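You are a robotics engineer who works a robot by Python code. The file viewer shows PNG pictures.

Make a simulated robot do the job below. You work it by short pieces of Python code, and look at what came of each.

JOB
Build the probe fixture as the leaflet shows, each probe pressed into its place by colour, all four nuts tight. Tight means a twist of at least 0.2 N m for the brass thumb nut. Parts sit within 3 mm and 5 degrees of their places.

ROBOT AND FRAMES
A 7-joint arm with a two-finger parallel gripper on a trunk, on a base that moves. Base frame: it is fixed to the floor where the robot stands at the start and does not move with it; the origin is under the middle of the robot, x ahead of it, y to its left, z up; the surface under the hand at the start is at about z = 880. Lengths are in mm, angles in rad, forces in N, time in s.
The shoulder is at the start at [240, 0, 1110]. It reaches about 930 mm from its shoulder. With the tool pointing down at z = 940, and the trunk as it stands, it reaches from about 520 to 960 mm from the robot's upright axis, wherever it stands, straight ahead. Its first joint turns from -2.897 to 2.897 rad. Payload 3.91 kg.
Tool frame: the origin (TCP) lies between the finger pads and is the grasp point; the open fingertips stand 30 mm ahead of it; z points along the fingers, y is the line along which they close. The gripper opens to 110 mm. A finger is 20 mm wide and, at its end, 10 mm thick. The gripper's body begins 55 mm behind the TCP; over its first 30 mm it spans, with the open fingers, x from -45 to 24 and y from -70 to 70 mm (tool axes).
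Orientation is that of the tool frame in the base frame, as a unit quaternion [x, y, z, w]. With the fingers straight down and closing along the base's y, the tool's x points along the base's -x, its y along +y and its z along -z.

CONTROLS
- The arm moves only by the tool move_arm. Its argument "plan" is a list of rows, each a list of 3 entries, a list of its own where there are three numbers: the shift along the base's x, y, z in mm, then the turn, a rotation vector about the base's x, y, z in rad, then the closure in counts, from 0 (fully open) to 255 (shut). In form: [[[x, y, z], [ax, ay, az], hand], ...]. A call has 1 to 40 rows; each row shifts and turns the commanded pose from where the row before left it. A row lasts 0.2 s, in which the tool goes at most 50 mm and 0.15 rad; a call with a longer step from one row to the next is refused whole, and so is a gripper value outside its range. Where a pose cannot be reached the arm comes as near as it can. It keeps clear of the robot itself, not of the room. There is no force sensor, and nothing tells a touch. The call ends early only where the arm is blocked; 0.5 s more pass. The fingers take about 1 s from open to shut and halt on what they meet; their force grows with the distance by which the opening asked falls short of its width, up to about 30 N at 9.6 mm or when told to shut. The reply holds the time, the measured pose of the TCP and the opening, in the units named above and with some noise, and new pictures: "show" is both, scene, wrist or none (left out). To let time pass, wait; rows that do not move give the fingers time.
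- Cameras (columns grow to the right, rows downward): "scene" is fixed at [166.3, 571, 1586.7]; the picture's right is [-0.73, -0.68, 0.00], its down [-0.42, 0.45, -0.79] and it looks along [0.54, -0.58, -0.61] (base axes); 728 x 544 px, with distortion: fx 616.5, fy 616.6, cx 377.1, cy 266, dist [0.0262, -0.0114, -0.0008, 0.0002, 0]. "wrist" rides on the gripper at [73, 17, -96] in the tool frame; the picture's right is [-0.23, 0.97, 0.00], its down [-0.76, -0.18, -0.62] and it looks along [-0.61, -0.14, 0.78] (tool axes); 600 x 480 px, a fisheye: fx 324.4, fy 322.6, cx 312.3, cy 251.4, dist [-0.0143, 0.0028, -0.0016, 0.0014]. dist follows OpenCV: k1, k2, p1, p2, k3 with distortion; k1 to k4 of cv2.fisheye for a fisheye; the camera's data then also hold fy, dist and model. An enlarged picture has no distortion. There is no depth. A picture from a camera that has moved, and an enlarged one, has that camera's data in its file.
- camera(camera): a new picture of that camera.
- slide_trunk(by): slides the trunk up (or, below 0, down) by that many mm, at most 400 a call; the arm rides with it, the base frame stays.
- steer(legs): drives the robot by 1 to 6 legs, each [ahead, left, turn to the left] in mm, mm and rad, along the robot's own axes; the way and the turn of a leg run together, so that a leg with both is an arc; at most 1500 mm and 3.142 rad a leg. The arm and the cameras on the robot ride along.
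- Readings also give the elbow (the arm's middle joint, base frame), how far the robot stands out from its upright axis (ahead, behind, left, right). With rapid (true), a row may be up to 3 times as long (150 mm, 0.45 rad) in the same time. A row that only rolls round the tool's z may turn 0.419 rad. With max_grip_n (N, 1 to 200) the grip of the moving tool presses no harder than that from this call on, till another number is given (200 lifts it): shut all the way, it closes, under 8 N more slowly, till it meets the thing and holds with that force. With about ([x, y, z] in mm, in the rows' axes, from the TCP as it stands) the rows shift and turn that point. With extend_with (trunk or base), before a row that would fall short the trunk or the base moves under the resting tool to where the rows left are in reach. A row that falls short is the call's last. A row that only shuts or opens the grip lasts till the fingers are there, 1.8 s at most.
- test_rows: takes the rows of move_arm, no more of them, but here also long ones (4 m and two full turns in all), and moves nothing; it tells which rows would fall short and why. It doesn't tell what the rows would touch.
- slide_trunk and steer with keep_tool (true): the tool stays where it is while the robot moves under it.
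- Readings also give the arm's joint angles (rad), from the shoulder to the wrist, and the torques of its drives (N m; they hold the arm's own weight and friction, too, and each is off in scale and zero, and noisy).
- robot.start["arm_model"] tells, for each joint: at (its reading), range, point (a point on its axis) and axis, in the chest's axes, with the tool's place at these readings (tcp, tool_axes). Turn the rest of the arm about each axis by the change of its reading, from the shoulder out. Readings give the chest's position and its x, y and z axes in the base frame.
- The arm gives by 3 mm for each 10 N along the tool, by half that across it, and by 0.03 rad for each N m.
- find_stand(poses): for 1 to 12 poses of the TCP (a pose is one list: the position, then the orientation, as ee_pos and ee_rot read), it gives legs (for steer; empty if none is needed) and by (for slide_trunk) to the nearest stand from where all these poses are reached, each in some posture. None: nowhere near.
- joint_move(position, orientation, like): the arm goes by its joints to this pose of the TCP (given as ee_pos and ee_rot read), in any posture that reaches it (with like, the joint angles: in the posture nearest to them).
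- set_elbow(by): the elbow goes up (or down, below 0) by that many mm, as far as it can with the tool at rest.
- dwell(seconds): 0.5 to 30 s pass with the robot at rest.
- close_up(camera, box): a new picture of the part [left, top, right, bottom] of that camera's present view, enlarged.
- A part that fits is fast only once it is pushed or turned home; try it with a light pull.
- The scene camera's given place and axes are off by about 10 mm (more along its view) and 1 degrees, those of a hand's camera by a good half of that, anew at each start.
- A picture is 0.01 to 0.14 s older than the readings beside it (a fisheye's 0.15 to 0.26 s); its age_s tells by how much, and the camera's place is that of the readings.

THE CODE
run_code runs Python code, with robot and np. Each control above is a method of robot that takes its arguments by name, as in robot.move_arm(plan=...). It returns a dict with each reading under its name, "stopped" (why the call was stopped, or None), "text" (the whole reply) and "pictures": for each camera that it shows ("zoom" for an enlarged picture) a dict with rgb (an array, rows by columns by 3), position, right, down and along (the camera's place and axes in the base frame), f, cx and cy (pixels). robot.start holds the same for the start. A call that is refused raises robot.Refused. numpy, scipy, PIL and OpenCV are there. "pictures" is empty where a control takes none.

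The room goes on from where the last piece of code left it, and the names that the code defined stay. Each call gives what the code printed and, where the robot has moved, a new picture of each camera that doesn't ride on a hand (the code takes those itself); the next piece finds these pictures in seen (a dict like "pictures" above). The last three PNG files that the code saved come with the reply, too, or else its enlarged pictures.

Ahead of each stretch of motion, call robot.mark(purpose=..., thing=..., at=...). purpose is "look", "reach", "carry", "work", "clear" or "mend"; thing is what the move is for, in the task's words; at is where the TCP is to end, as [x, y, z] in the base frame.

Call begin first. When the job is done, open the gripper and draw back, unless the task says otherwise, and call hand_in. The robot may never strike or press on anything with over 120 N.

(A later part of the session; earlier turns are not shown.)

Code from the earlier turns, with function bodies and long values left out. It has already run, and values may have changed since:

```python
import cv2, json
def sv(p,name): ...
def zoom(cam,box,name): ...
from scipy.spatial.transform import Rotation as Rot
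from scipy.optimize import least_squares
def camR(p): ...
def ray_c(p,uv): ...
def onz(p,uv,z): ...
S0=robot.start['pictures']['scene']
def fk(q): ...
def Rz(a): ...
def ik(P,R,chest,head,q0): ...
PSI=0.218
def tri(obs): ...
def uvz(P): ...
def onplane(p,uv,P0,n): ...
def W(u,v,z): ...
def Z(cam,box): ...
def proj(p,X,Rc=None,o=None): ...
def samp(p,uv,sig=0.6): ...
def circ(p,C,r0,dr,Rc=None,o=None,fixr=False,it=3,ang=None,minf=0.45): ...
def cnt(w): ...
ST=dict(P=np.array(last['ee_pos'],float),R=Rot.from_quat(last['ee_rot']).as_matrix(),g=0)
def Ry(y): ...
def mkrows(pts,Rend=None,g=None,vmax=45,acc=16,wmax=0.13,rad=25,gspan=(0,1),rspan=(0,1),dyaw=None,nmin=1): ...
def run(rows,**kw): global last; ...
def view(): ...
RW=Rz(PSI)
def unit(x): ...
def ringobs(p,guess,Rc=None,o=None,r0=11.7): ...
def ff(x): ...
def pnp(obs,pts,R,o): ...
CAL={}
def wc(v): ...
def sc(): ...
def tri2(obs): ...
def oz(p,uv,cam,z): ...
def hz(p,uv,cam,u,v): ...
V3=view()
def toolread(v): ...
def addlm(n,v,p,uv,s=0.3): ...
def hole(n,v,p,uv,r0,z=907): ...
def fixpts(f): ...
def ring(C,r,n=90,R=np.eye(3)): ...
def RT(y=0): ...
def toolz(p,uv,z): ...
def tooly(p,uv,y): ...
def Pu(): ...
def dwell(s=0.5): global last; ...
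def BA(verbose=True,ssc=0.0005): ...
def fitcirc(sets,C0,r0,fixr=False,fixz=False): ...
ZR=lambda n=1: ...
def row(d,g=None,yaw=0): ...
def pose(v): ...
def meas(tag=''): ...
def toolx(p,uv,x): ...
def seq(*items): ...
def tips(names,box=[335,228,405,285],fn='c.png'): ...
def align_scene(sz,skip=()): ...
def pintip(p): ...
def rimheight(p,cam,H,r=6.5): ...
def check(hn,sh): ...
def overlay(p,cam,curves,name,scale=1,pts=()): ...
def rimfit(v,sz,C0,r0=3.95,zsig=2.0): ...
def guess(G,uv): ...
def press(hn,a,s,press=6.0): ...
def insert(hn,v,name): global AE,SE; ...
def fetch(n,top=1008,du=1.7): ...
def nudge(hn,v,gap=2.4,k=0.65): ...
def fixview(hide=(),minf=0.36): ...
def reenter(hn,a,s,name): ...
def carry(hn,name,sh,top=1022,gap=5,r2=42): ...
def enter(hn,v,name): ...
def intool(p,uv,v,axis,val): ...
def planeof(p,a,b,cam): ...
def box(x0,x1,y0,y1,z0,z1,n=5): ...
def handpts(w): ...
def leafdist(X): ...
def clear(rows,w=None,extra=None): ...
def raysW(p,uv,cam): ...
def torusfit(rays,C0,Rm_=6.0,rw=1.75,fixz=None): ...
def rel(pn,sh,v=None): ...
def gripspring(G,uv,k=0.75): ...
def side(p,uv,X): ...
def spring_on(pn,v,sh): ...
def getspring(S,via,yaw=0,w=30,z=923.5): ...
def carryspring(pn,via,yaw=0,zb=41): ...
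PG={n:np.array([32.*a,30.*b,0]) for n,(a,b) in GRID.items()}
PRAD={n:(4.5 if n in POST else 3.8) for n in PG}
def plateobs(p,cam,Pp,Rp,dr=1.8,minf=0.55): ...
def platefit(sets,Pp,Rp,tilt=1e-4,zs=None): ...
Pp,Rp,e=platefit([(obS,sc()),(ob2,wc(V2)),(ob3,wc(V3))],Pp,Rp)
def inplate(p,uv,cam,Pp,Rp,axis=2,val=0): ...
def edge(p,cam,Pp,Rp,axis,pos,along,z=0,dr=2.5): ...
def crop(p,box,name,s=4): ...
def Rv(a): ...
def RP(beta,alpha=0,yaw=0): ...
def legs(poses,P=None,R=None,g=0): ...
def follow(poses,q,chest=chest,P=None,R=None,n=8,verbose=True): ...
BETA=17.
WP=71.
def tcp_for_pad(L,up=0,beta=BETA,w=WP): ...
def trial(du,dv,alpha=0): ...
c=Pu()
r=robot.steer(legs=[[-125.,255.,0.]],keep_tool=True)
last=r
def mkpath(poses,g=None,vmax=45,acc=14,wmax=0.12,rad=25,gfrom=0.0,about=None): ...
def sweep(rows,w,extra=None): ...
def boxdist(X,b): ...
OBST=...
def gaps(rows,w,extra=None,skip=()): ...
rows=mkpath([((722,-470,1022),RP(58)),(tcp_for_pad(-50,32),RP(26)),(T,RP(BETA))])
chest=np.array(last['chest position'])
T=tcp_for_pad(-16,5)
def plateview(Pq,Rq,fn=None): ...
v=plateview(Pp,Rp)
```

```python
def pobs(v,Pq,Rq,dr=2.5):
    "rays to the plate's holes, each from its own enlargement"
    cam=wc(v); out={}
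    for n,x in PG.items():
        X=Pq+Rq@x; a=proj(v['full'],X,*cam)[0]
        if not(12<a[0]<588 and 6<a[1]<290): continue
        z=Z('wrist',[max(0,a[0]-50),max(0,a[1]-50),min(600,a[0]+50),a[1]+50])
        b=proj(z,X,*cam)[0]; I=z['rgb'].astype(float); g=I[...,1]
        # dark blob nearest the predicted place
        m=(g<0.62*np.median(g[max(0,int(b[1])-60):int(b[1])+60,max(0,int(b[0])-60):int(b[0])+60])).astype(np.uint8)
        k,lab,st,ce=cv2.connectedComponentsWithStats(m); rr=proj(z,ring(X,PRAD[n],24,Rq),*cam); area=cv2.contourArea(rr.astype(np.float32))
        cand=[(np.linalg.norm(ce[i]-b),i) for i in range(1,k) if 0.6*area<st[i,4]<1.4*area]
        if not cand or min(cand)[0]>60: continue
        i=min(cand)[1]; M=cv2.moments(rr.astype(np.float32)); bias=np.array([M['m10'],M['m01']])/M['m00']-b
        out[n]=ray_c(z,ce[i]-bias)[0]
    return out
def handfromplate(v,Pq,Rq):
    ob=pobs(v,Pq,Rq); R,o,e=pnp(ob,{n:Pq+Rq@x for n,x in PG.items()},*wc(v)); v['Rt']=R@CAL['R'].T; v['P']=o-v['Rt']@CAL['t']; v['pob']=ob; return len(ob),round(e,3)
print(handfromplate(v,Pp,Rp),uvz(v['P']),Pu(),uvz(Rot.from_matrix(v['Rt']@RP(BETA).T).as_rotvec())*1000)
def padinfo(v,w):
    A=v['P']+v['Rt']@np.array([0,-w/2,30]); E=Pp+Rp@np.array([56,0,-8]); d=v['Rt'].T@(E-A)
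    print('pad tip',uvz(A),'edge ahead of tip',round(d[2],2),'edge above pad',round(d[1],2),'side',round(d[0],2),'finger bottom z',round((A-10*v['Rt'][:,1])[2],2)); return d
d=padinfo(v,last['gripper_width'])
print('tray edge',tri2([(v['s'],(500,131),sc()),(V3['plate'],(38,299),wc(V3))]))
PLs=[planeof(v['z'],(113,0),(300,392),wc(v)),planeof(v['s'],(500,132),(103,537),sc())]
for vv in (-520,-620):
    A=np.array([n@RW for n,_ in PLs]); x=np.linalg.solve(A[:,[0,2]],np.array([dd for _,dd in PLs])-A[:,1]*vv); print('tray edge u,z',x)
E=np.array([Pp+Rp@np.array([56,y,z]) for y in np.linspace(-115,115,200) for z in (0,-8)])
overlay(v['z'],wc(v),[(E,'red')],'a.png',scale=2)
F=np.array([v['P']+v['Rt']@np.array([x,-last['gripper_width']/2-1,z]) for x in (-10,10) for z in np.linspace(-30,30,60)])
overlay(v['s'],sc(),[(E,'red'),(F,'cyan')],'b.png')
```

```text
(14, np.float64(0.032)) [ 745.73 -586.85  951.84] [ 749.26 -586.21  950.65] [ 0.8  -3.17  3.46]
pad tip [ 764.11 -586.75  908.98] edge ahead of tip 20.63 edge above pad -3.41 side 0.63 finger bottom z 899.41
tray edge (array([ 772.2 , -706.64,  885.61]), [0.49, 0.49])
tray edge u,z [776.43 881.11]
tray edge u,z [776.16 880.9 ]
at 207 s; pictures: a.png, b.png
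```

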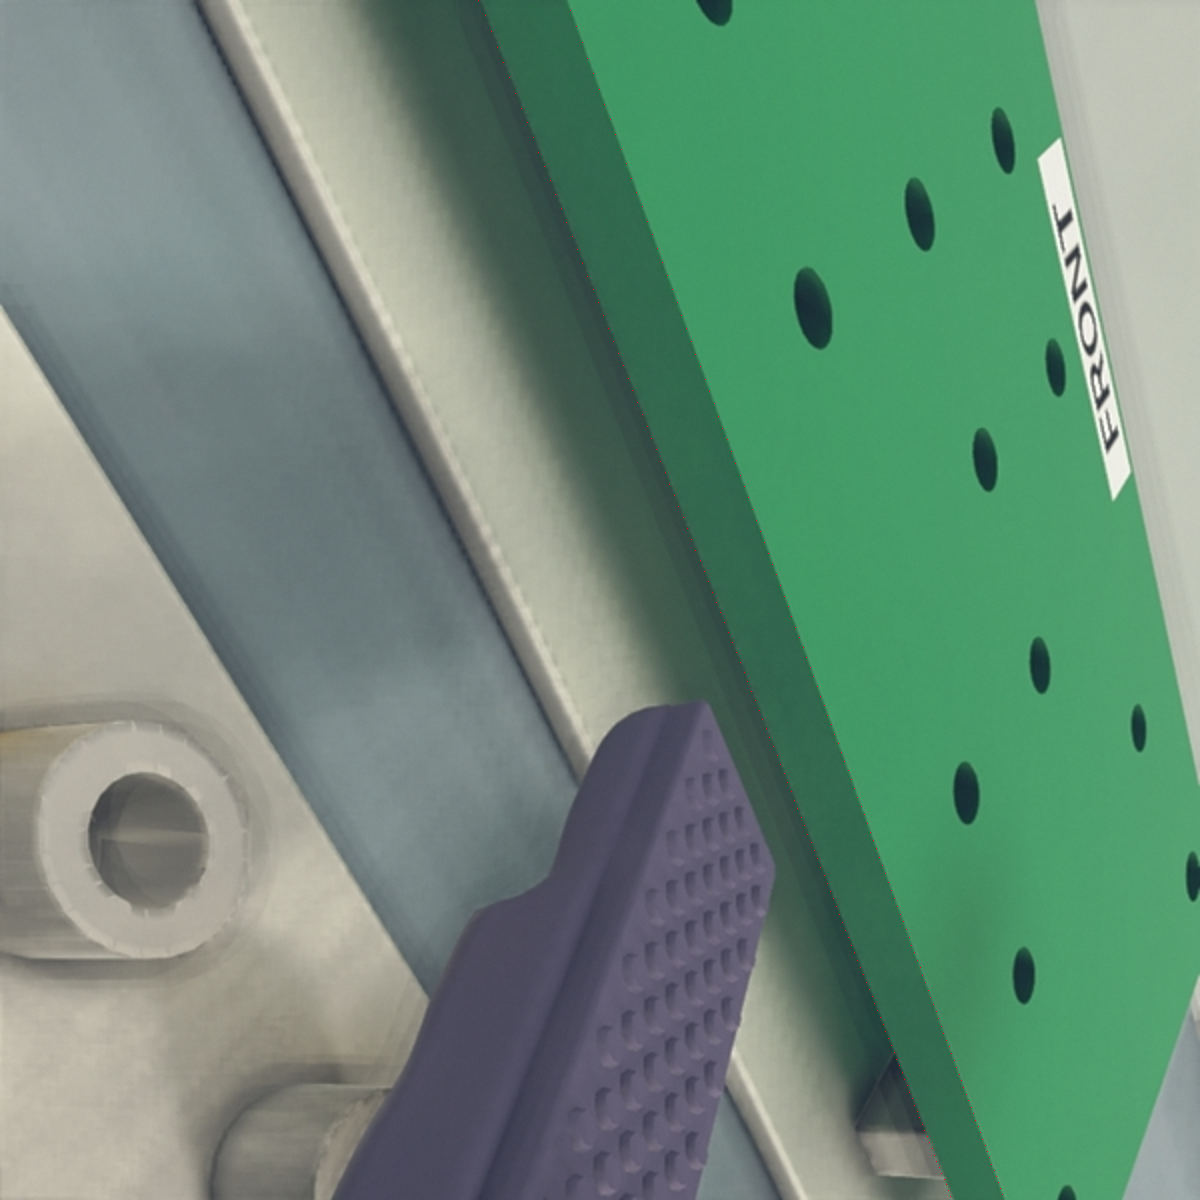

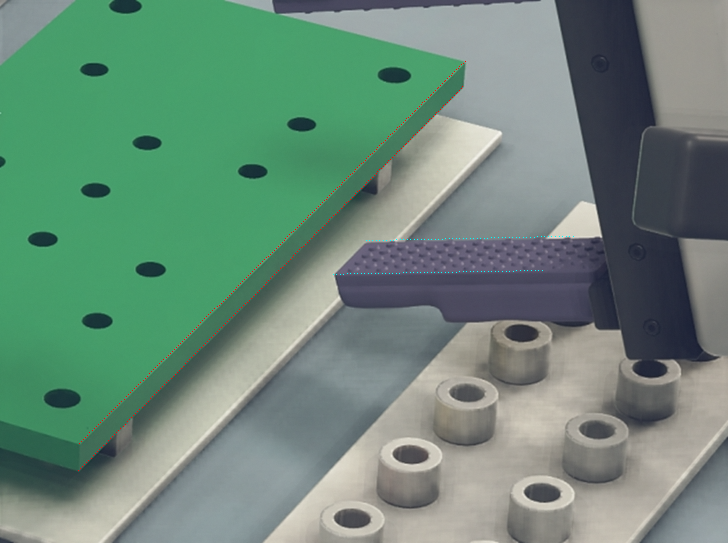

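```python
def tmove(v,dx,dy,dz): return tuple(uvz(v['Rt']@np.array([dx,dy,dz])))
run(seq(tmove(v,0.3,-2.4,4),tmove(v,0.3,-2.5,8),tmove(v,0,0,5),3))
v=plateview(Pp,Rp); print(handfromplate(v,Pp,Rp),uvz(v['P'])-Pu()); d=padinfo(v,last['gripper_width'])
if 0.3<d[1]<3.5 and d[2]>0:
    n=d[2]+16; dy=d[1]-1.3
    run(seq(tmove(v,0,dy,n*0.2),tmove(v,0,0,n*0.3),tmove(v,0,0,n*0.3),tmove(v,0,0,n*0.2),3))
    v=plateview(Pp,Rp); print(handfromplate(v,Pp,Rp),uvz(v['P'])-Pu()); d=padinfo(v,last['gripper_width'])
sv(Z('wrist',[160,130,320,290]),'a.png'); s=Z('scene',[410,150,490,215]); overlay(s,sc(),[(E,'red')],'b.png')
```

```text
t 207.9 uvz [ 765.03 -586.64  941.9 ] err [ 0.92 -1.09  0.86] rot mrad [ 4.31 -2.28  2.22] w 71.4 q [1.607, 1.031, -1.19, 1.412, -1.557, 0.649, -2.204] tq [-0.23, 18.31, 8.5, 4.25, 0.3, -1.0, 0.05] 
(12, np.float64(0.018)) [-1.85 -1.17  1.5 ]
pad tip [ 780.62 -586.67  899.68] edge ahead of tip 2.14 edge above pad 0.72 side 0.62 finger bottom z 890.11
t 209.4 uvz [ 779.93 -585.95  937.5 ] err [-1.37 -0.43  2.28] rot mrad [ 1.3  -1.11  1.56] w 71.3 q [1.559, 1.037, -1.183, 1.361, -1.552, 0.63, -2.22] tq [-2.0, 17.93, 7.12, 4.09, 0.22, -0.71, 0.17] 
(12, np.float64(0.015)) [-2.69 -0.57  1.55]
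pad tip [ 796.95 -586.07  893.94] edge ahead of tip -15.15 edge above pad 1.46 side 0.03 finger bottom z 884.38
at 209 s; pictures: scene, a.png, b.png
```

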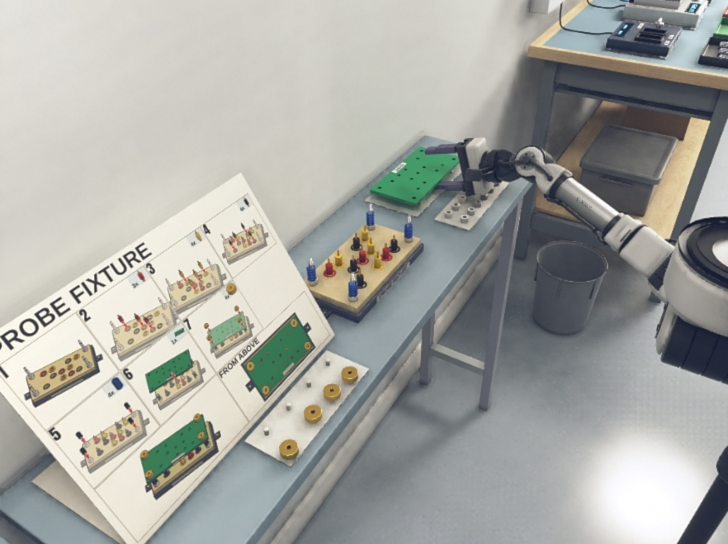

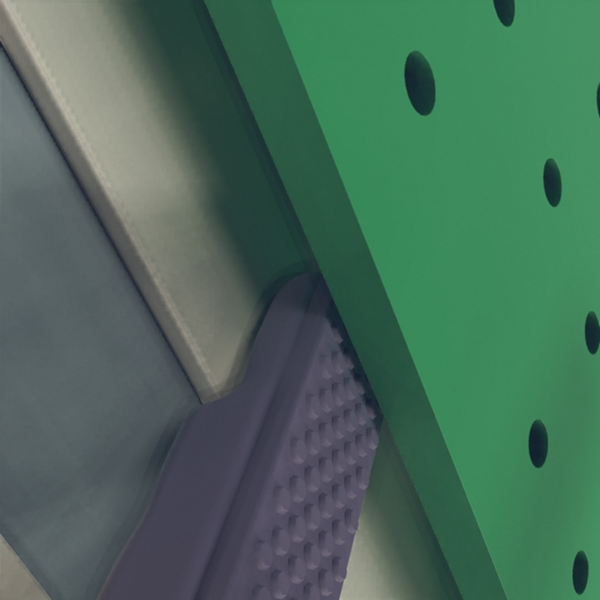

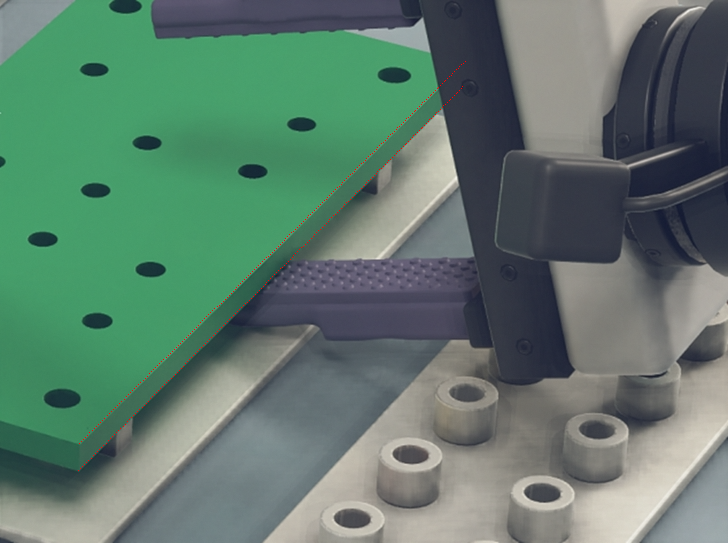

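```python
robot.mark(purpose='reach',thing='plate, pinch its edge',at=last['ee_pos'])
rows=[row(tmove(v,0,1.0,2.5))]
ws=[62,53,44,35,26,17,10]
rows+=[[W(0,0,0.01).tolist(),[0,0,0],cnt(w)] for w in ws]
run(seq(rows,('g',255),2))
v=view(); v['P'],v['Rt']=toolread(v); sv(v['full'],'a.png'); v['z']=Z('wrist',[260,130,400,270]); sv(v['z'],'b.png'); v['s']=Z('scene',[365,135,495,215]); sv(v['s'],'c.png')
```

```text
t 212.4 uvz [ 785.42 -585.22  936.3 ] err [1.43 0.3  0.78] rot mrad [ 2.05 -2.04  0.55] w 7.8 q [1.55, 1.038, -1.182, 1.353, -1.552, 0.625, -2.224] tq [-0.54, 18.23, 8.44, 4.33, 0.36, -0.81, 0.11]
at 212 s; pictures: scene, a.png, b.png, c.png
```

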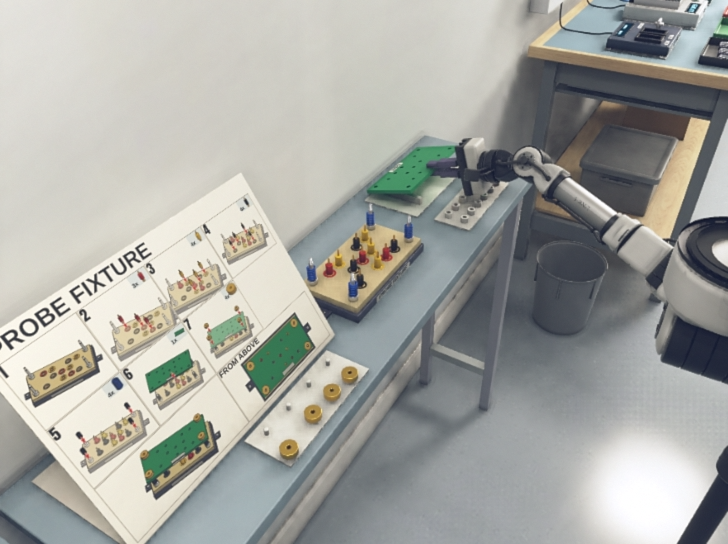

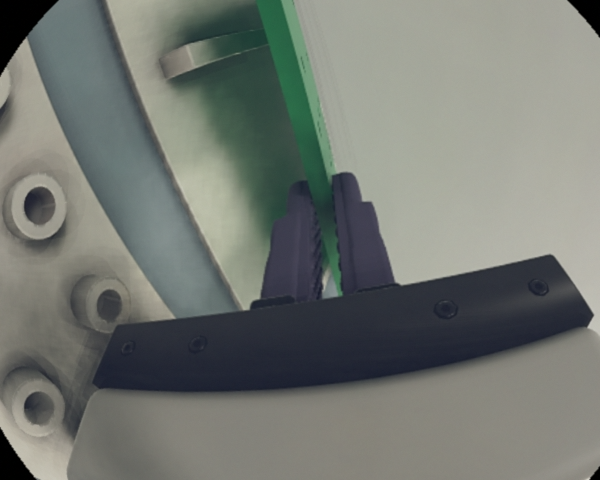

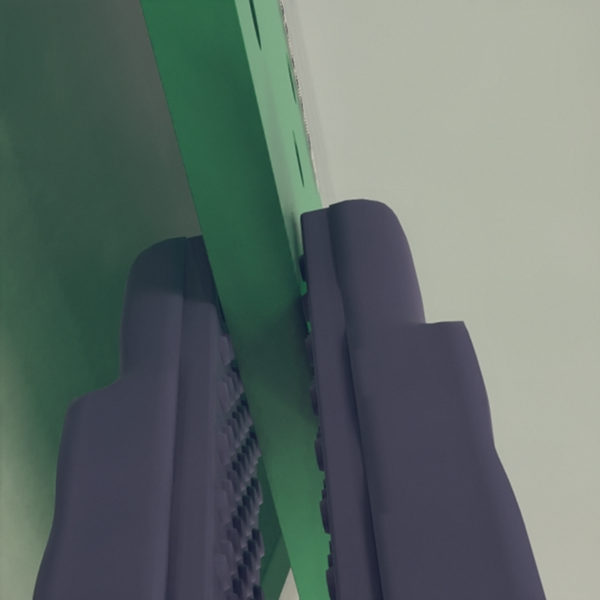

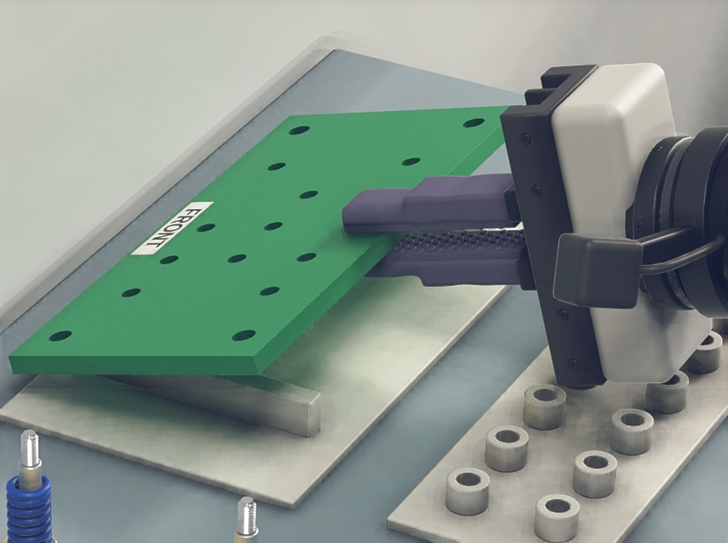

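```python
def holes_in(p,cam,Pq,Rq,maxd=25):
    g=p['rgb'][...,1].astype(float); out={}
    for n,x in PG.items():
        X=Pq+Rq@x; b=proj(p,X,*cam)[0]
        if not(8<b[0]<g.shape[1]-8 and 8<b[1]<g.shape[0]-8): continue
        rr=proj(p,ring(X,PRAD[n],24,Rq),*cam); area=cv2.contourArea(rr.astype(np.float32)); R_=int(maxd+20)
        x0,y0=max(0,int(b[0])-R_),max(0,int(b[1])-R_); sub=g[y0:int(b[1])+R_,x0:int(b[0])+R_]; med=np.median(sub)
        k,lab,st,ce=cv2.connectedComponentsWithStats((sub<0.64*med).astype(np.uint8))
        cand=[(np.linalg.norm(ce[i]+[x0,y0]-b),i) for i in range(1,k) if 0.7*area<st[i,4]<1.35*area]
        if not cand or min(cand)[0]>maxd: continue
        i=min(cand)[1]; m=cv2.dilate((lab==i).astype(np.uint8),np.ones((3,3)))>0
        w=np.clip((med*0.92-sub)/(med*0.92-med*0.4),0,1)*m; yy,xx=np.indices(sub.shape)
        out[n]=ray_c(p,[(w*xx).sum()/w.sum()+x0,(w*yy).sum()/w.sum()+y0])[0]
    return out
def platefit6(sets,Pq,Rq,priors):
    def f(x):
        R=Rot.from_rotvec(x[3:]).as_matrix()@Rq; P=Pq+x[:3]
        return np.concatenate([np.cross(cam[0]@d,P+R@PG[n]-cam[1])/0.08 for ob,cam in sets for n,d in ob.items()]+[np.atleast_1d(priors(P,R))])
    s=least_squares(f,np.zeros(6),loss='soft_l1',x_scale=[1,1,1,.01,.01,.01]); return Pq+s.x[:3],Rot.from_rotvec(s.x[3:]).as_matrix()@Rq,np.sqrt(np.mean(s.fun**2))*0.08
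RIN=RP(0).T@Rp; PIN=np.array([0,4,30-18+56.])   # plate frame in the tool
def inhand(v,box=None):
    global RIN,PIN
    Pq,Rq=v['P']+v['Rt']@PIN,v['Rt']@RIN; a=proj(S0,Pq,*sc())[0]; p=Z('scene',[a[0]-58,a[1]-42,a[0]+58,a[1]+42]); v['s']=p
    for md in (25,8):
        ob=holes_in(p,sc(),Pq,Rq,md)
        Pq,Rq,e=platefit6([(ob,sc())],Pq,Rq,lambda P,R:[((v['P']+v['Rt']@np.array([0,4,22])-P)@R[:,2])/0.3])
    PIN,RIN=v['Rt'].T@(Pq-v['P']),v['Rt'].T@Rq
    print(len(ob),round(e,3),'plate',uvz(Pq),'tilt deg',np.degrees(uvz(Rot.from_matrix(Rq@Rp.T).as_rotvec())),'in tool',PIN,'overlap',round(30-(PIN[2]-56),1),'turn in tool',np.degrees(Rot.from_matrix(RIN@(RP(0).T@Rp).T).as_rotvec()))
    return Pq,Rq
Pq,Rq=inhand(v)
def platepts(): return PIN+box(-56,56,-115,115,-8,0,9)@RIN.T
robot.mark(purpose='carry',thing='plate',at=W(700,-238,969).tolist())
c=Pu(); rows=mkpath([((c[0]-3,c[1],c[2]+16),RP(13)),((c[0]-14,c[1],975),RP(4))],vmax=16,acc=6,wmax=0.06,rad=10)
print(len(rows),gaps(rows,8,platepts(),skip=('plate',)),robot.test_rows(plan=rows)['text'])
```

```text
14 0.041 plate [ 848.72 -584.86  920.53] tilt deg [-0.04 16.62 -0.41] in tool [ 0.31  3.23 65.15] overlap 20.8 turn in tool [-0.21 -0.46 -0.13]
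7 ({'table': 16.4, 'cupsB': 5.6, 'cupsF': 12.8, 'stand': 13.4, 'wall': 36.1}, 389.1) every row is in reach
at 212 s; pictures: scene, 1268_zoom.png
```

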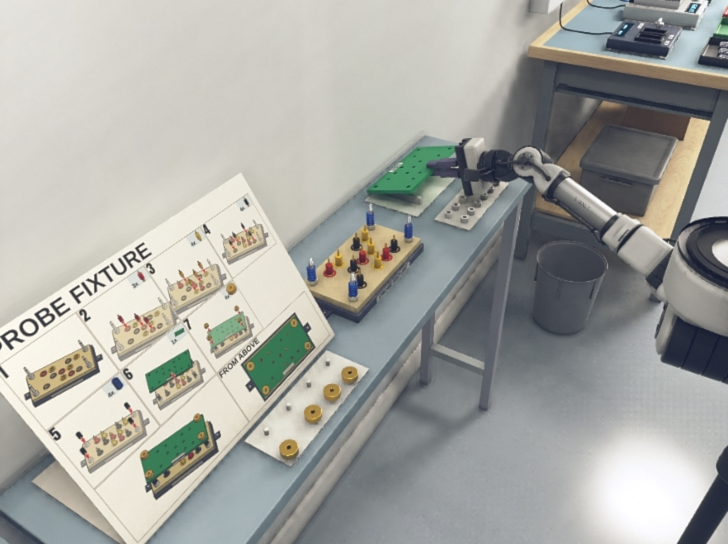

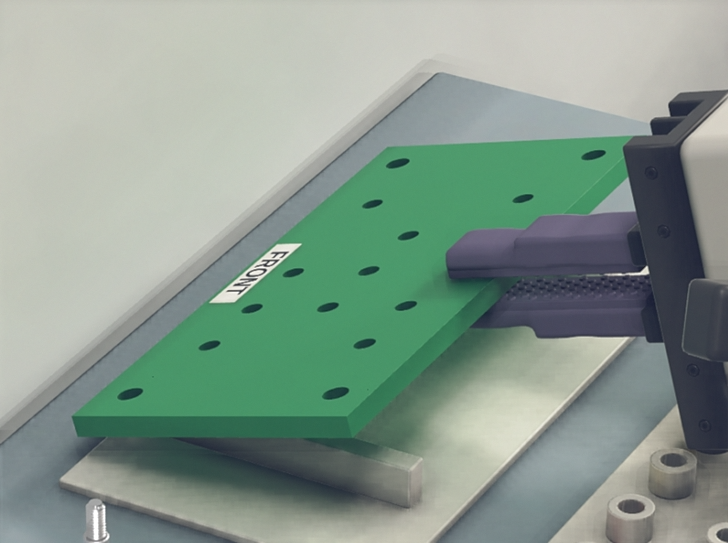

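```python
rows=mkpath([((c[0]-2,c[1],c[2]+16),RP(14)),((c[0]-16,c[1]+6,984),RP(2))],vmax=18,acc=6,wmax=0.06,rad=10)
print(gaps(rows,8,platepts(),skip=('plate',)))
run(seq(rows,2)); print(uvz(last['elbow']))
v=view(); v['P'],v['Rt']=toolread(v); Pq,Rq=inhand(v); sv(v['s'],'b.png'); sv(Z('wrist',[260,130,400,270]),'a.png')
```

```text
({'table': 16.5, 'cupsB': 5.8, 'cupsF': 13.0, 'stand': 13.5, 'wall': 36.1}, 383.1)
t 214.5 uvz [ 770.06 -580.59  984.3 ] err [ 2.07 -1.07  0.3 ] rot mrad [-0.89 -6.64  2.45] w 7.8 q [1.564, 0.902, -1.04, 1.435, -1.395, 0.559, -2.461] tq [-0.57, 19.5, 8.29, 6.33, 0.75, -1.25, 0.08] 
[ 259.9  -405.71  901.2 ]
15 0.081 plate [ 836.86 -580.47  984.78] tilt deg [-0.04  1.76 -0.34] in tool [-0.05  2.41 66.76] overlap 19.2 turn in tool [ 0.1  -0.48 -0.03]
at 215 s; pictures: scene, b.png, a.png
```

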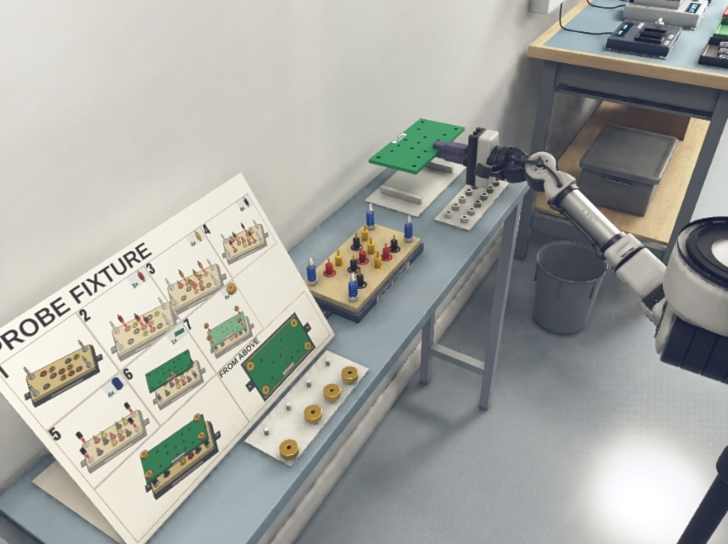

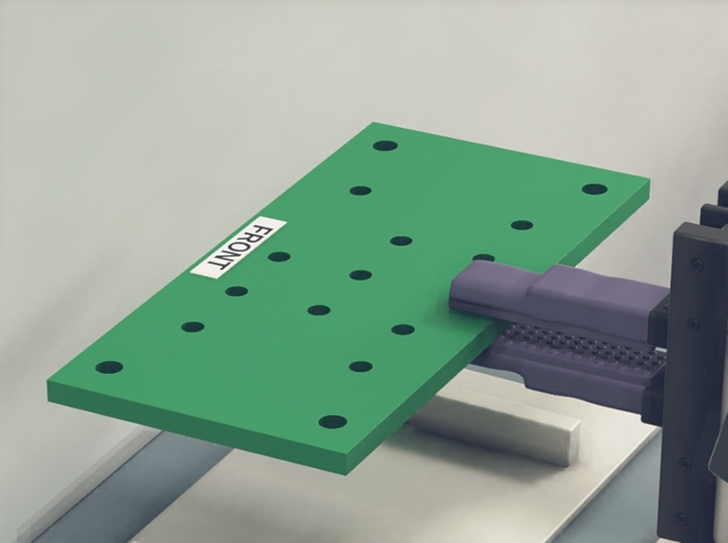

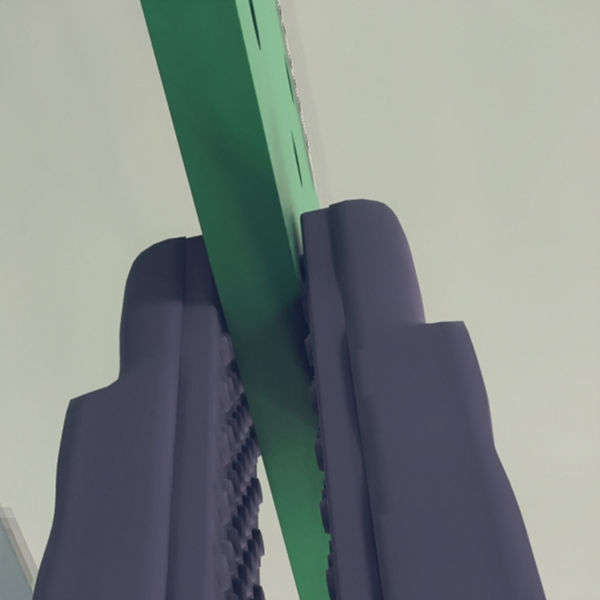

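```python
F0=uvz(CAL['pts']['R1']); print(F0)
Rset=Rot.from_rotvec(W(0,0,0.003)).as_matrix()@RP(0.3)
TS=np.array([F0[0]-5-66-1,F0[1]+8+0.5,975.])
rows=mkpath([((730,-470,990),RP(0.5)),((TS[0],TS[1]-12,989),Rset),(TS,Rset)],vmax=36,acc=9,rad=20)
print(len(rows),gaps(rows,8,platepts(),skip=('plate',)))
t=robot.test_rows(plan=rows+[row((0,0,-7)),row((-30,0,0))])['text']; print(t)
if 'every row' in t:
    run(seq(rows,2)); print(uvz(last['elbow']))
    v=view(); v['P'],v['Rt']=toolread(v); Pq,Rq=inhand(v); sv(v['s'],'b.png'); sv(v['full'],'a.png')
```

```text
[ 775.01 -246.12  909.57]
14 ({'cupsB': 37.0, 'cupsF': 37.7, 'probes': 16.1, 'pFR': 4.3, 'pBR': 3.9, 'pFL': 4.3, 'pBL': 3.7}, 42.1)
every row is in reach
t 218.4 uvz [ 703.98 -238.5   975.9 ] err [ 0.97 -0.88  0.9 ] rot mrad [0.66 0.73 1.42] w 7.8 q [2.157, 0.255, -1.829, 2.4, -2.667, 0.744, -1.674] tq [-0.72, -0.05, 3.44, 7.9, 0.12, -2.0, 0.07] 
[ 211.59 -200.3   762.2 ]
15 0.054 plate [ 769.97 -236.86  978.25] tilt deg [ 0.03  0.33 -0.21] in tool [ 1.33  2.68 65.98] overlap 20.0 turn in tool [ 0.04 -0.49 -0.05]
at 218 s; pictures: scene, b.png, a.png
```

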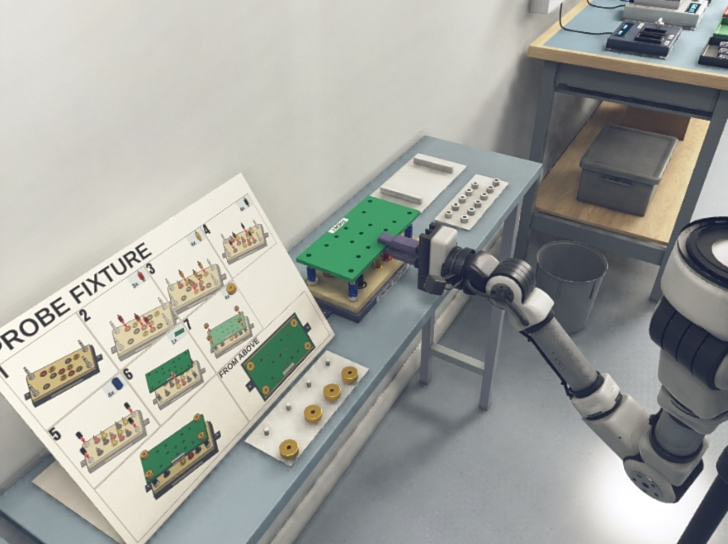

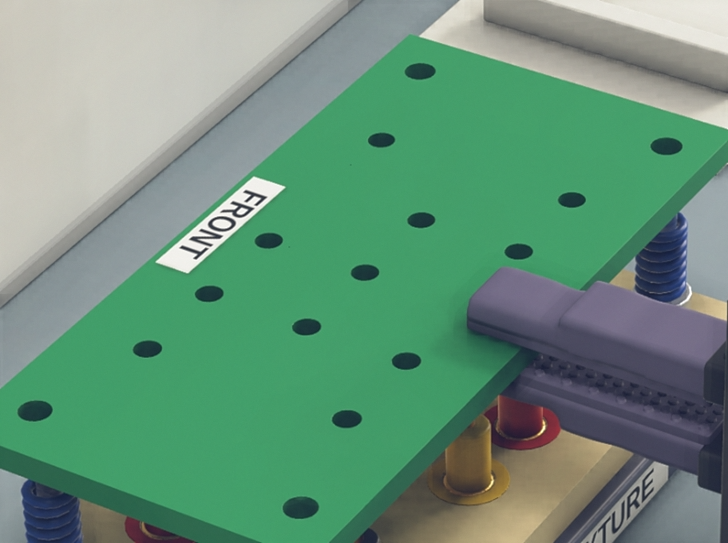

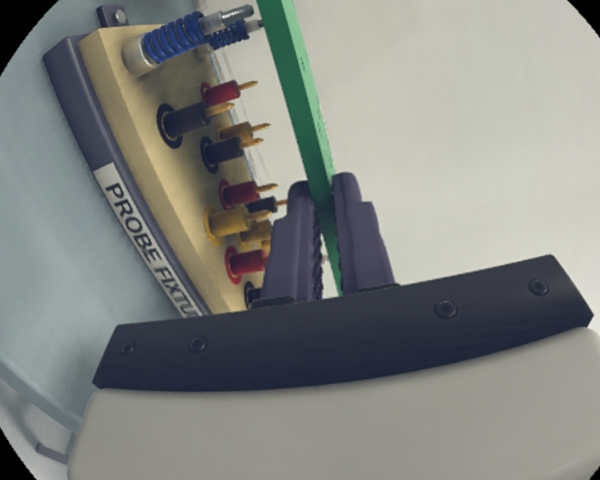

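```python
run(seq((0,-0.5,-2.5),(0,0,-2.5),(0,0,-1.6),2))
v=view(); v['P'],v['Rt']=toolread(v); z=Z('wrist',[200,0,300,60]); sv(z,'a.png'); Pq,Rq=inhand(v)
```

```text
t 219.5 uvz [ 703.64 -237.71  970.1 ] err [0.64 0.41 1.7 ] rot mrad [ 0.91 -6.34  2.52] w 7.8 q [2.183, 0.278, -1.868, 2.386, -2.672, 0.703, -1.662] tq [-1.03, 0.43, 2.82, 6.09, 0.1, -0.66, 0.13] 
15 0.035 plate [ 770.94 -237.93  973.46] tilt deg [-0.03 -0.08 -0.2 ] in tool [-0.58  3.23 67.3 ] overlap 18.7 turn in tool [ 0.02 -0.51 -0.11]
at 220 s; pictures: scene, a.png
```

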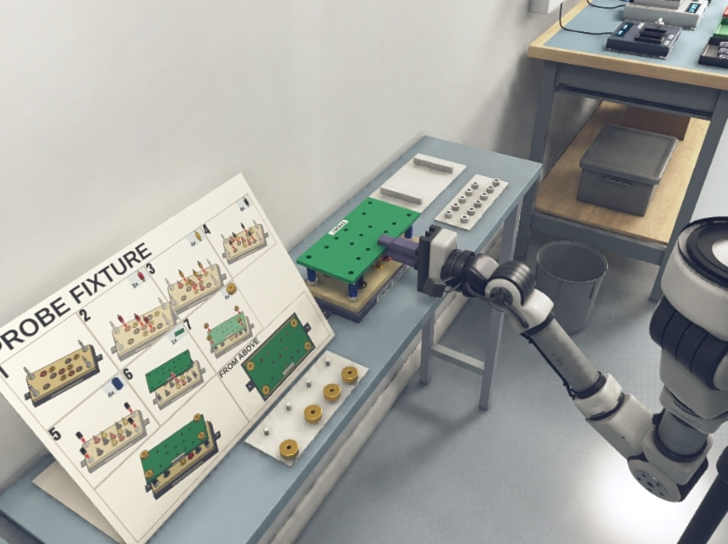

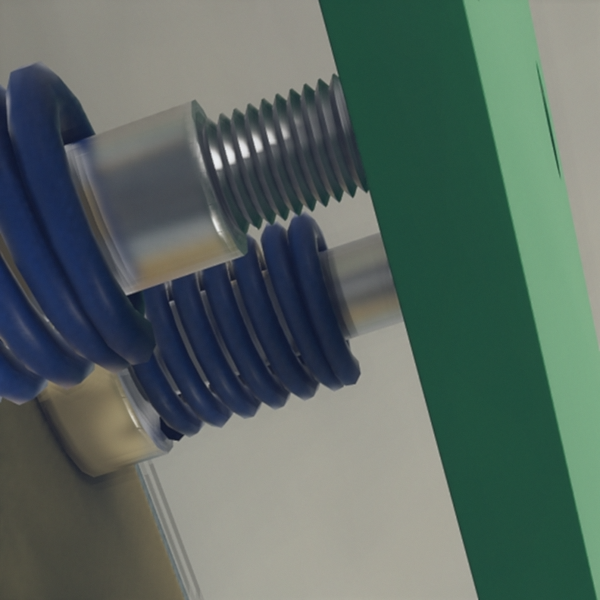

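```python
TH=19.5; RG=RP(90-TH); c=Pu()
robot.mark(purpose='clear',thing='plate',at=W(c[0]-34,c[1],c[2]).tolist())
run(seq(('g',cnt(21))))
CG=np.array([771,-238,969.]); zt=uvz(RG[:,2]); TG=CG-9.6*zt; PRE=TG-58*zt; PRE0=PRE-[95,0,0]; print(TG,PRE,PRE0)
rows=mkpath([((c[0]-36,c[1],c[2]+1),RP(1)),((660,-238,1000),RP(30)),(PRE0,RG)],g=0,gfrom=0.42,rad=14)
t=robot.test_rows(plan=rows)['text']; print(len(rows),t)
OBST['plate']=(715,827,-353,-123,965,973)
print(gaps(rows[:6],21))
P_,R_=ST['P'].copy(),ST['R'].copy()
for s_,a_,g_ in rows[:5]: ST['P']=ST['P']+np.array(s_); ST['R']=Rot.from_rotvec(a_).as_matrix()@ST['R']
print(gaps(rows[5:],110),[r_[2] for r_ in rows]); ST['P'],ST['R']=P_,R_
_=follow([((c[0]-36,c[1],c[2]+1),RP(1)),((660,-238,1000),RP(30)),(PRE0,RG)],np.array(last['joint angles']),chest)
```

```text
t 220.3 uvz [ 703.8  -238.87  968.5 ] err [ 0.79 -0.75  0.1 ] rot mrad [ 0.91 -6.34  2.52] w 21.3 q [2.187, 0.279, -1.873, 2.386, -2.674, 0.7, -1.66] tq [-0.32, 0.58, 2.83, 6.94, 0.06, -1.28, 0.01] 
[ 767.8  -238.    978.05] [ 748.43 -238.   1032.72] [ 653.43 -238.   1032.72]
14 every row is in reach
({'table': 34.3, 'plate': -3.4, 'fixture': 34.5, 'probes': 6.5}, 148.8)
({'table': 38.7, 'plate': 26.1}, 163.3) [206, 206, 206, 206, 206, 0, 0, 0, 0, 0, 0, 0, 0, 0]
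[ 667.01 -238.12  969.4 ] [ 2.3   0.44 -2.    2.49 -2.73  0.68 -1.49] 0.0 elbow [ 157.69 -239.84  777.51] wrist [ 462.04 -238.12  972.9 ]
[ 660. -238. 1000.] [ 1.62  0.82 -1.31  2.53 -2.48  1.4  -1.07] 0.0 elbow [ 247.57 -385.6   870.35] wrist [ 482.42 -238.   1102.43]
[ 653.43 -238.   1032.72] [ 1.27  1.29 -1.06  2.18 -1.78  1.91 -0.84] 0.0 elbow [ 360.74 -441.46 1028.08] wrist [ 584.93 -237.99 1225.94]
at 220 s; pictures: scene
```

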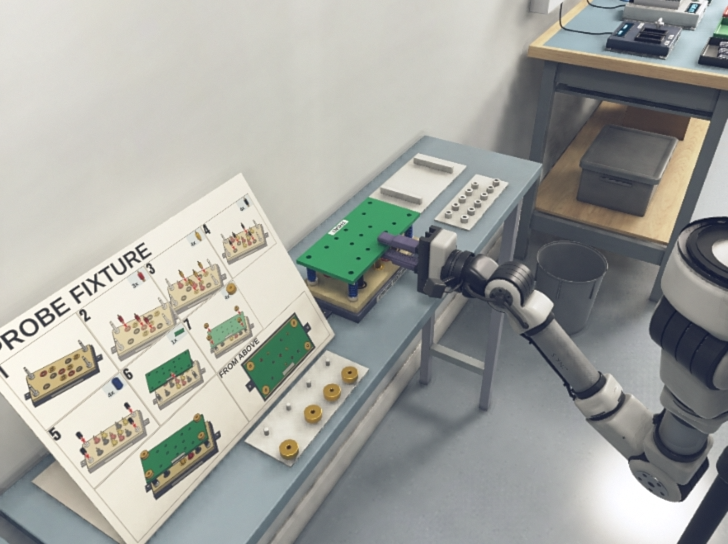

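```python
robot.mark(purpose='reach',thing='plate, grip across its width',at=W(*TG).tolist())
run(rows); print(uvz(last['elbow']))
def scene_plate(Pq,Rq,z=None,level=True,tag='',md=(20,6)):
    a=proj(S0,Pq,*sc())[0]; p=Z('scene',[a[0]-68,a[1]-46,a[0]+68,a[1]+46]); p['cx']+=0.4; p['cy']+=0.3
    for m in md:
        ob=holes_in(p,sc(),Pq,Rq,m)
        Pq,Rq,e=platefit6([(ob,sc())],Pq,Rq,lambda P,R:np.r_[0 if z is None else (P[2]-z)/0.01,R[:2,2]/(1e-4 if level else 10)])
    print(tag,len(ob),round(e,3),'plate',uvz(Pq),'tilt mrad',(uvz(Rq[:,2])*1000)[:2],'yaw mrad',round(1000*((np.arctan2(Rq[1,0],Rq[0,0])-PSI+np.pi/2)%np.pi-np.pi/2),1)); return Pq,Rq,p
Pq,Rq,p=scene_plate(W(771,-238,973),Rp,z=973.0,tag='z known'); sv(p,'a.png')
_=scene_plate(Pq,Rq,tag='z free'); _=scene_plate(Pq,Rq,level=False,tag='all free')
def RY(yawdeg,th=TH): return RP(90-th,0,yawdeg)
def at_plate(C,R): return np.array(C)-9.6*uvz(R[:,2])
sh_=np.array([95,0,0.]); Cc=np.array([775,-246,1000.])
poses=[(TG,RG),(at_plate(Cc,RG),RG)]+[(at_plate(Cc,RY(y)),RY(y)) for y in (-60,-120,-179.9)]+[(at_plate([775,-246,949],RY(180)),RY(180)),(at_plate([775,-246,949],RY(180)),RY(180,24)),(at_plate([790,-246,1010],RY(180)),RY(180,24))]
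print(robot.test_rows(plan=legs([(np.array(X)-sh_,Q) for X,Q in poses]))['text'])
_=follow([(np.array(X)-sh_,Q) for X,Q in poses],np.array(last['joint angles']),chest)
```

```text
t 223.7 uvz [ 653.86 -236.82 1034.  ] err [0.42 1.18 1.28] rot mrad [ 4.08 -1.87 -0.11] w 110.0 q [1.297, 1.328, -1.089, 2.18, -1.765, 1.859, -0.831] tq [-0.48, 13.94, 8.15, 0.37, -0.32, -0.43, -0.03] 
[ 354.38 -445.28 1043.7 ]
z known 15 0.041 plate [ 771.46 -238.52  973.  ] tilt mrad [-0.    0.06] yaw mrad -6.7
z free 15 0.021 plate [ 770.88 -237.63  973.75] tilt mrad [-0.01  0.02] yaw mrad -6.3
all free 15 0.008 plate [ 771.19 -238.11  973.35] tilt mrad [-0.54  0.98] yaw mrad -6.7
every row is in reach
[ 672.8  -238.    978.05] [ 1.3   1.26 -1.21  2.16 -1.89  1.79 -0.87] 0.0 elbow [ 351.39 -440.12 1010.05] wrist [ 604.29 -237.99 1171.26]
[ 676.8  -246.   1009.05] [ 1.28  1.3  -1.14  2.12 -1.83  1.82 -0.88] 0.0 elbow [ 358.88 -442.45 1029.03] wrist [ 608.29 -245.99 1202.26]
[ 678.4  -243.22 1009.05] [ 1.15  1.47 -1.26  2.06 -1.86  2.    0.25] 0.0 elbow [ 405.36 -429.32 1085.87] wrist [ 644.15 -183.89 1202.26]
[ 681.6  -243.22 1009.05] [ 1.05  1.69 -1.43  1.8  -1.52  2.01  1.27] 0.0 elbow [ 435.19 -407.55 1157.52] wrist [ 715.86 -183.89 1202.26]
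[ 683.2  -245.99 1009.05] [ 1.05  1.66 -1.42  1.62 -1.27  2.    2.2 ] 0.0 elbow [ 434.19 -409.83 1146.63] wrist [ 751.72 -245.87 1202.26]
[ 683.2  -246.    958.05] [ 1.06  1.59 -1.49  1.64 -1.35  1.93  2.2 ] 0.0 elbow [ 432.45 -413.13 1120.64] wrist [ 751.72 -246.   1151.26]
[ 683.2  -246.    958.05] [ 1.03  1.6  -1.51  1.58 -1.31  1.99  2.18] 0.0 elbow [ 443.01 -405.57 1121.02] wrist [ 766.67 -246.   1145.29]
[ 698.2  -246.   1019.05] [ 0.98  1.74 -1.51  1.49 -1.18  2.01  2.14] 0.0 elbow [ 452.23 -391.53 1173.21] wrist [ 781.67 -246.   1206.29]
at 224 s; pictures: scene, a.png
```

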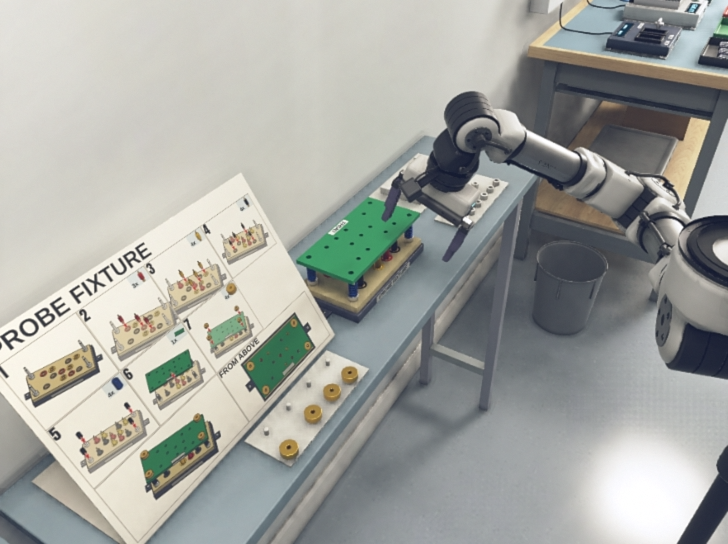

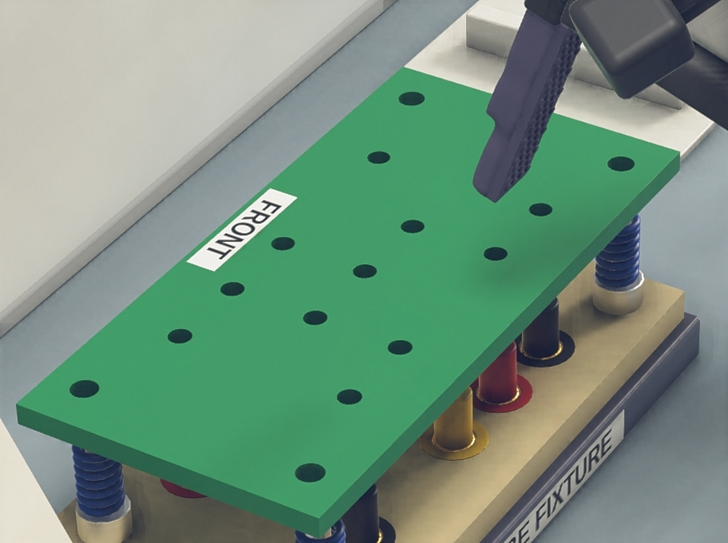

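```python
r=robot.set_elbow(by=140); print(r['stopped'],uvz(r['elbow']),r['joint angles'],uvz(r['ee_pos']))
r=robot.steer(legs=[[95.,0.,0.]]); last=r; print(r['stopped'],uvz(r['ee_pos']),uvz(r['elbow']),r['robot x, y, heading']); chest=np.array(r['chest position'])
dwell(0.5)
Pq,Rq,p=scene_plate(Pq,Rq,level=False,tag='all free',md=(6,4)); sv(p,'b.png')
v=plateview(Pq,Rq); print(handfromplate(v,Pq,Rq),uvz(v['P']),uvz(last['ee_pos']),uvz(Rot.from_matrix(v['Rt']@RG.T).as_rotvec())*1000); sv(v['full'],'a.png')
```

```text
None [ 303.25 -458.33 1182.9 ] [1.454, 1.744, -1.333, 2.182, -1.529, 1.412, -0.798] [ 653.95 -236.84 1033.8 ]
None [ 747.35 -237.35 1032.7 ] [ 394.9  -459.79 1182.9 ] [103.0, -94.5, 0.216]
t 227.0 uvz [ 747.26 -237.33 1033.2 ] err [93.82  0.67  0.48] [0.617, 0.768, 0.136, 0.106] w 110.0 q [1.456, 1.742, -1.332, 2.183, -1.531, 1.414, -0.798] tq [-0.38, 12.98, 9.33, -1.97, -0.29, -0.4, 0.06]
all free 14 0.011 plate [ 771.22 -238.16  973.32] tilt mrad [-0.37  1.14] yaw mrad -6.7
(12, np.float64(0.174)) [ 746.88 -237.27 1031.86] [ 747.26 -237.33 1033.2 ] [-11.48  -1.18  -0.56]
at 227 s; pictures: scene, b.png, a.png
```

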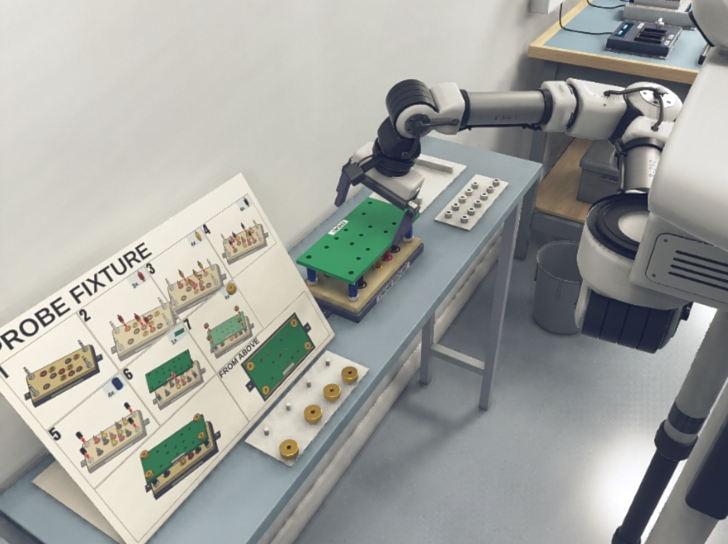

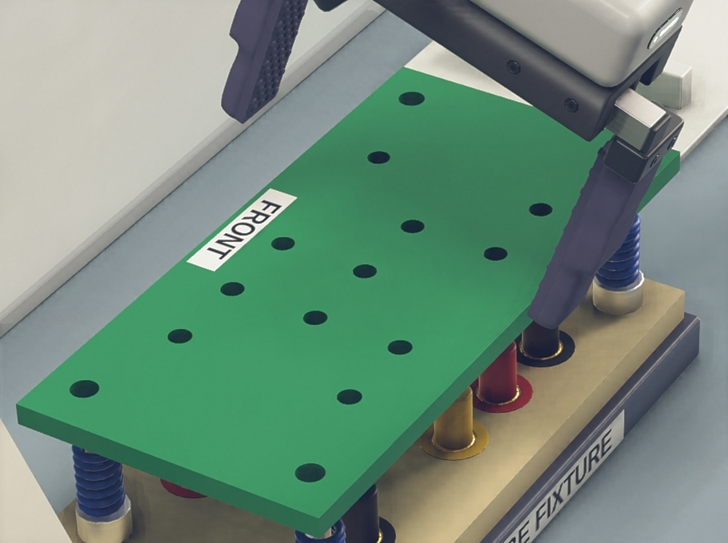

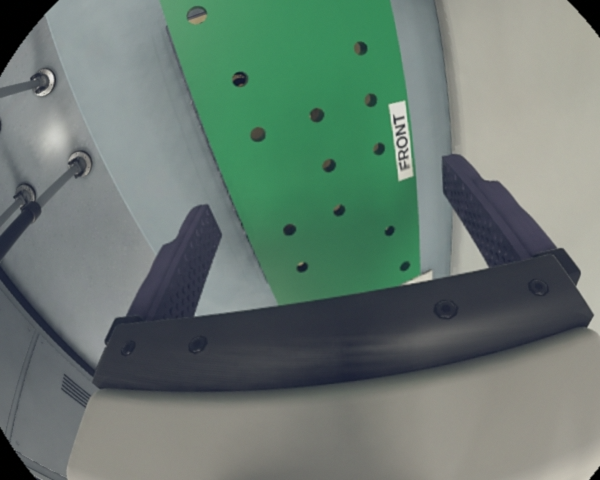

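```python
def pobs(v,Pq,Rq,dr=2.2):
    cam=wc(v); out={}
    for n,x in PG.items():
        X=Pq+Rq@x; a=proj(v['full'],X,*cam)[0]
        if not(14<a[0]<586 and 14<a[1]<285): continue
        z=Z('wrist',[max(0,a[0]-50),max(0,a[1]-50),min(600,a[0]+50),a[1]+50])
        I=z['rgb'].astype(np.float32); gr=(I[...,1]-I[...,0])/(I[...,1]+I[...,0]+10); z2={k:w for k,w in z.items() if k!='rgb'}
        lum=I[...,1]/np.percentile(I[...,1],60); m=np.clip(gr/np.percentile(gr,60),0,1)*np.clip(lum,0,1); z2['rgb']=np.repeat((255*m)[...,None],3,2)
        c=circ(z2,X,PRAD[n],dr,*cam,minf=0.7)
        if c is not None and abs(c[1]-PRAD[n])<0.25 and c[3]<0.1: out[n]=ray_c(z,proj(z,c[0],*cam))[0]
    return out
def edgesinfo(v,Pq,Rq):
    sA=np.sign((Rq[:,0]@v['Rt'][:,1])); Eb=v['Rt'].T@(Pq+Rq@np.array([-sA*56,0,-8])-v['P']); Et=v['Rt'].T@(Pq+Rq@np.array([sA*56,0,0])-v['P'])
    yaw=np.degrees(np.arcsin(Rq[:,1]@v['Rt'][:,1])); print('near edge',Eb,'far edge',Et,'skew deg',round(yaw,2)); return Eb,Et
v=plateview(Pq,Rq); print(handfromplate(v,Pq,Rq),uvz(v['P']),uvz(Rot.from_matrix(v['Rt']@RG.T).as_rotvec())*1000); Eb,Et=edgesinfo(v,Pq,Rq)
ST['P']=v['P'].copy(); ST['R']=v['Rt'].copy()
yawp=np.arctan2(Rq[1,0],Rq[0,0])-PSI; yawp=(yawp+np.pi/2)%np.pi-np.pi/2; RG2=Rz(yawp)@RG
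Et_w=Pq+Rq@np.array([-56,0,0]); T1=uvz(Et_w-RG2@np.array([0,56.3,35]))
rows=mkpath([(T1,RG2)],vmax=20,acc=8)
run(seq(rows,3))
v=plateview(Pq,Rq); print(handfromplate(v,Pq,Rq),uvz(v['P'])-Pu()); Eb,Et=edgesinfo(v,Pq,Rq); sv(v['full'],'a.png')
P2,R2,p=scene_plate(Pq,Rq,level=False,tag='plate',md=(6,4)); sv(p,'b.png')
```

```text
(13, np.float64(0.013)) [ 746.63 -237.89 1033.07] [ 1.7  -3.97 -1.18]
near edge [ -0.06 -52.44  53.2 ] far edge [-0.66 55.69 83.43] skew deg -0.24
t 229.3 uvz [ 762.47 -237.53  988.3 ] err [0.01 0.57 0.76] rot mrad [ 4.99 -6.19  6.75] w 110.0 q [1.424, 1.693, -1.443, 2.173, -1.637, 1.354, -0.785] tq [-0.15, 13.26, 9.12, -1.04, -0.42, -0.5, 0.01] 
(9, np.float64(0.011)) [-0.06  0.07  0.56]
near edge [  0.11 -52.11   5.54] far edge [-0.46 56.03 35.76] skew deg -0.21
plate 12 0.013 plate [ 771.25 -238.21  973.28] tilt mrad [-0.59  1.55] yaw mrad -6.7
at 229 s; pictures: scene, a.png, b.png
```

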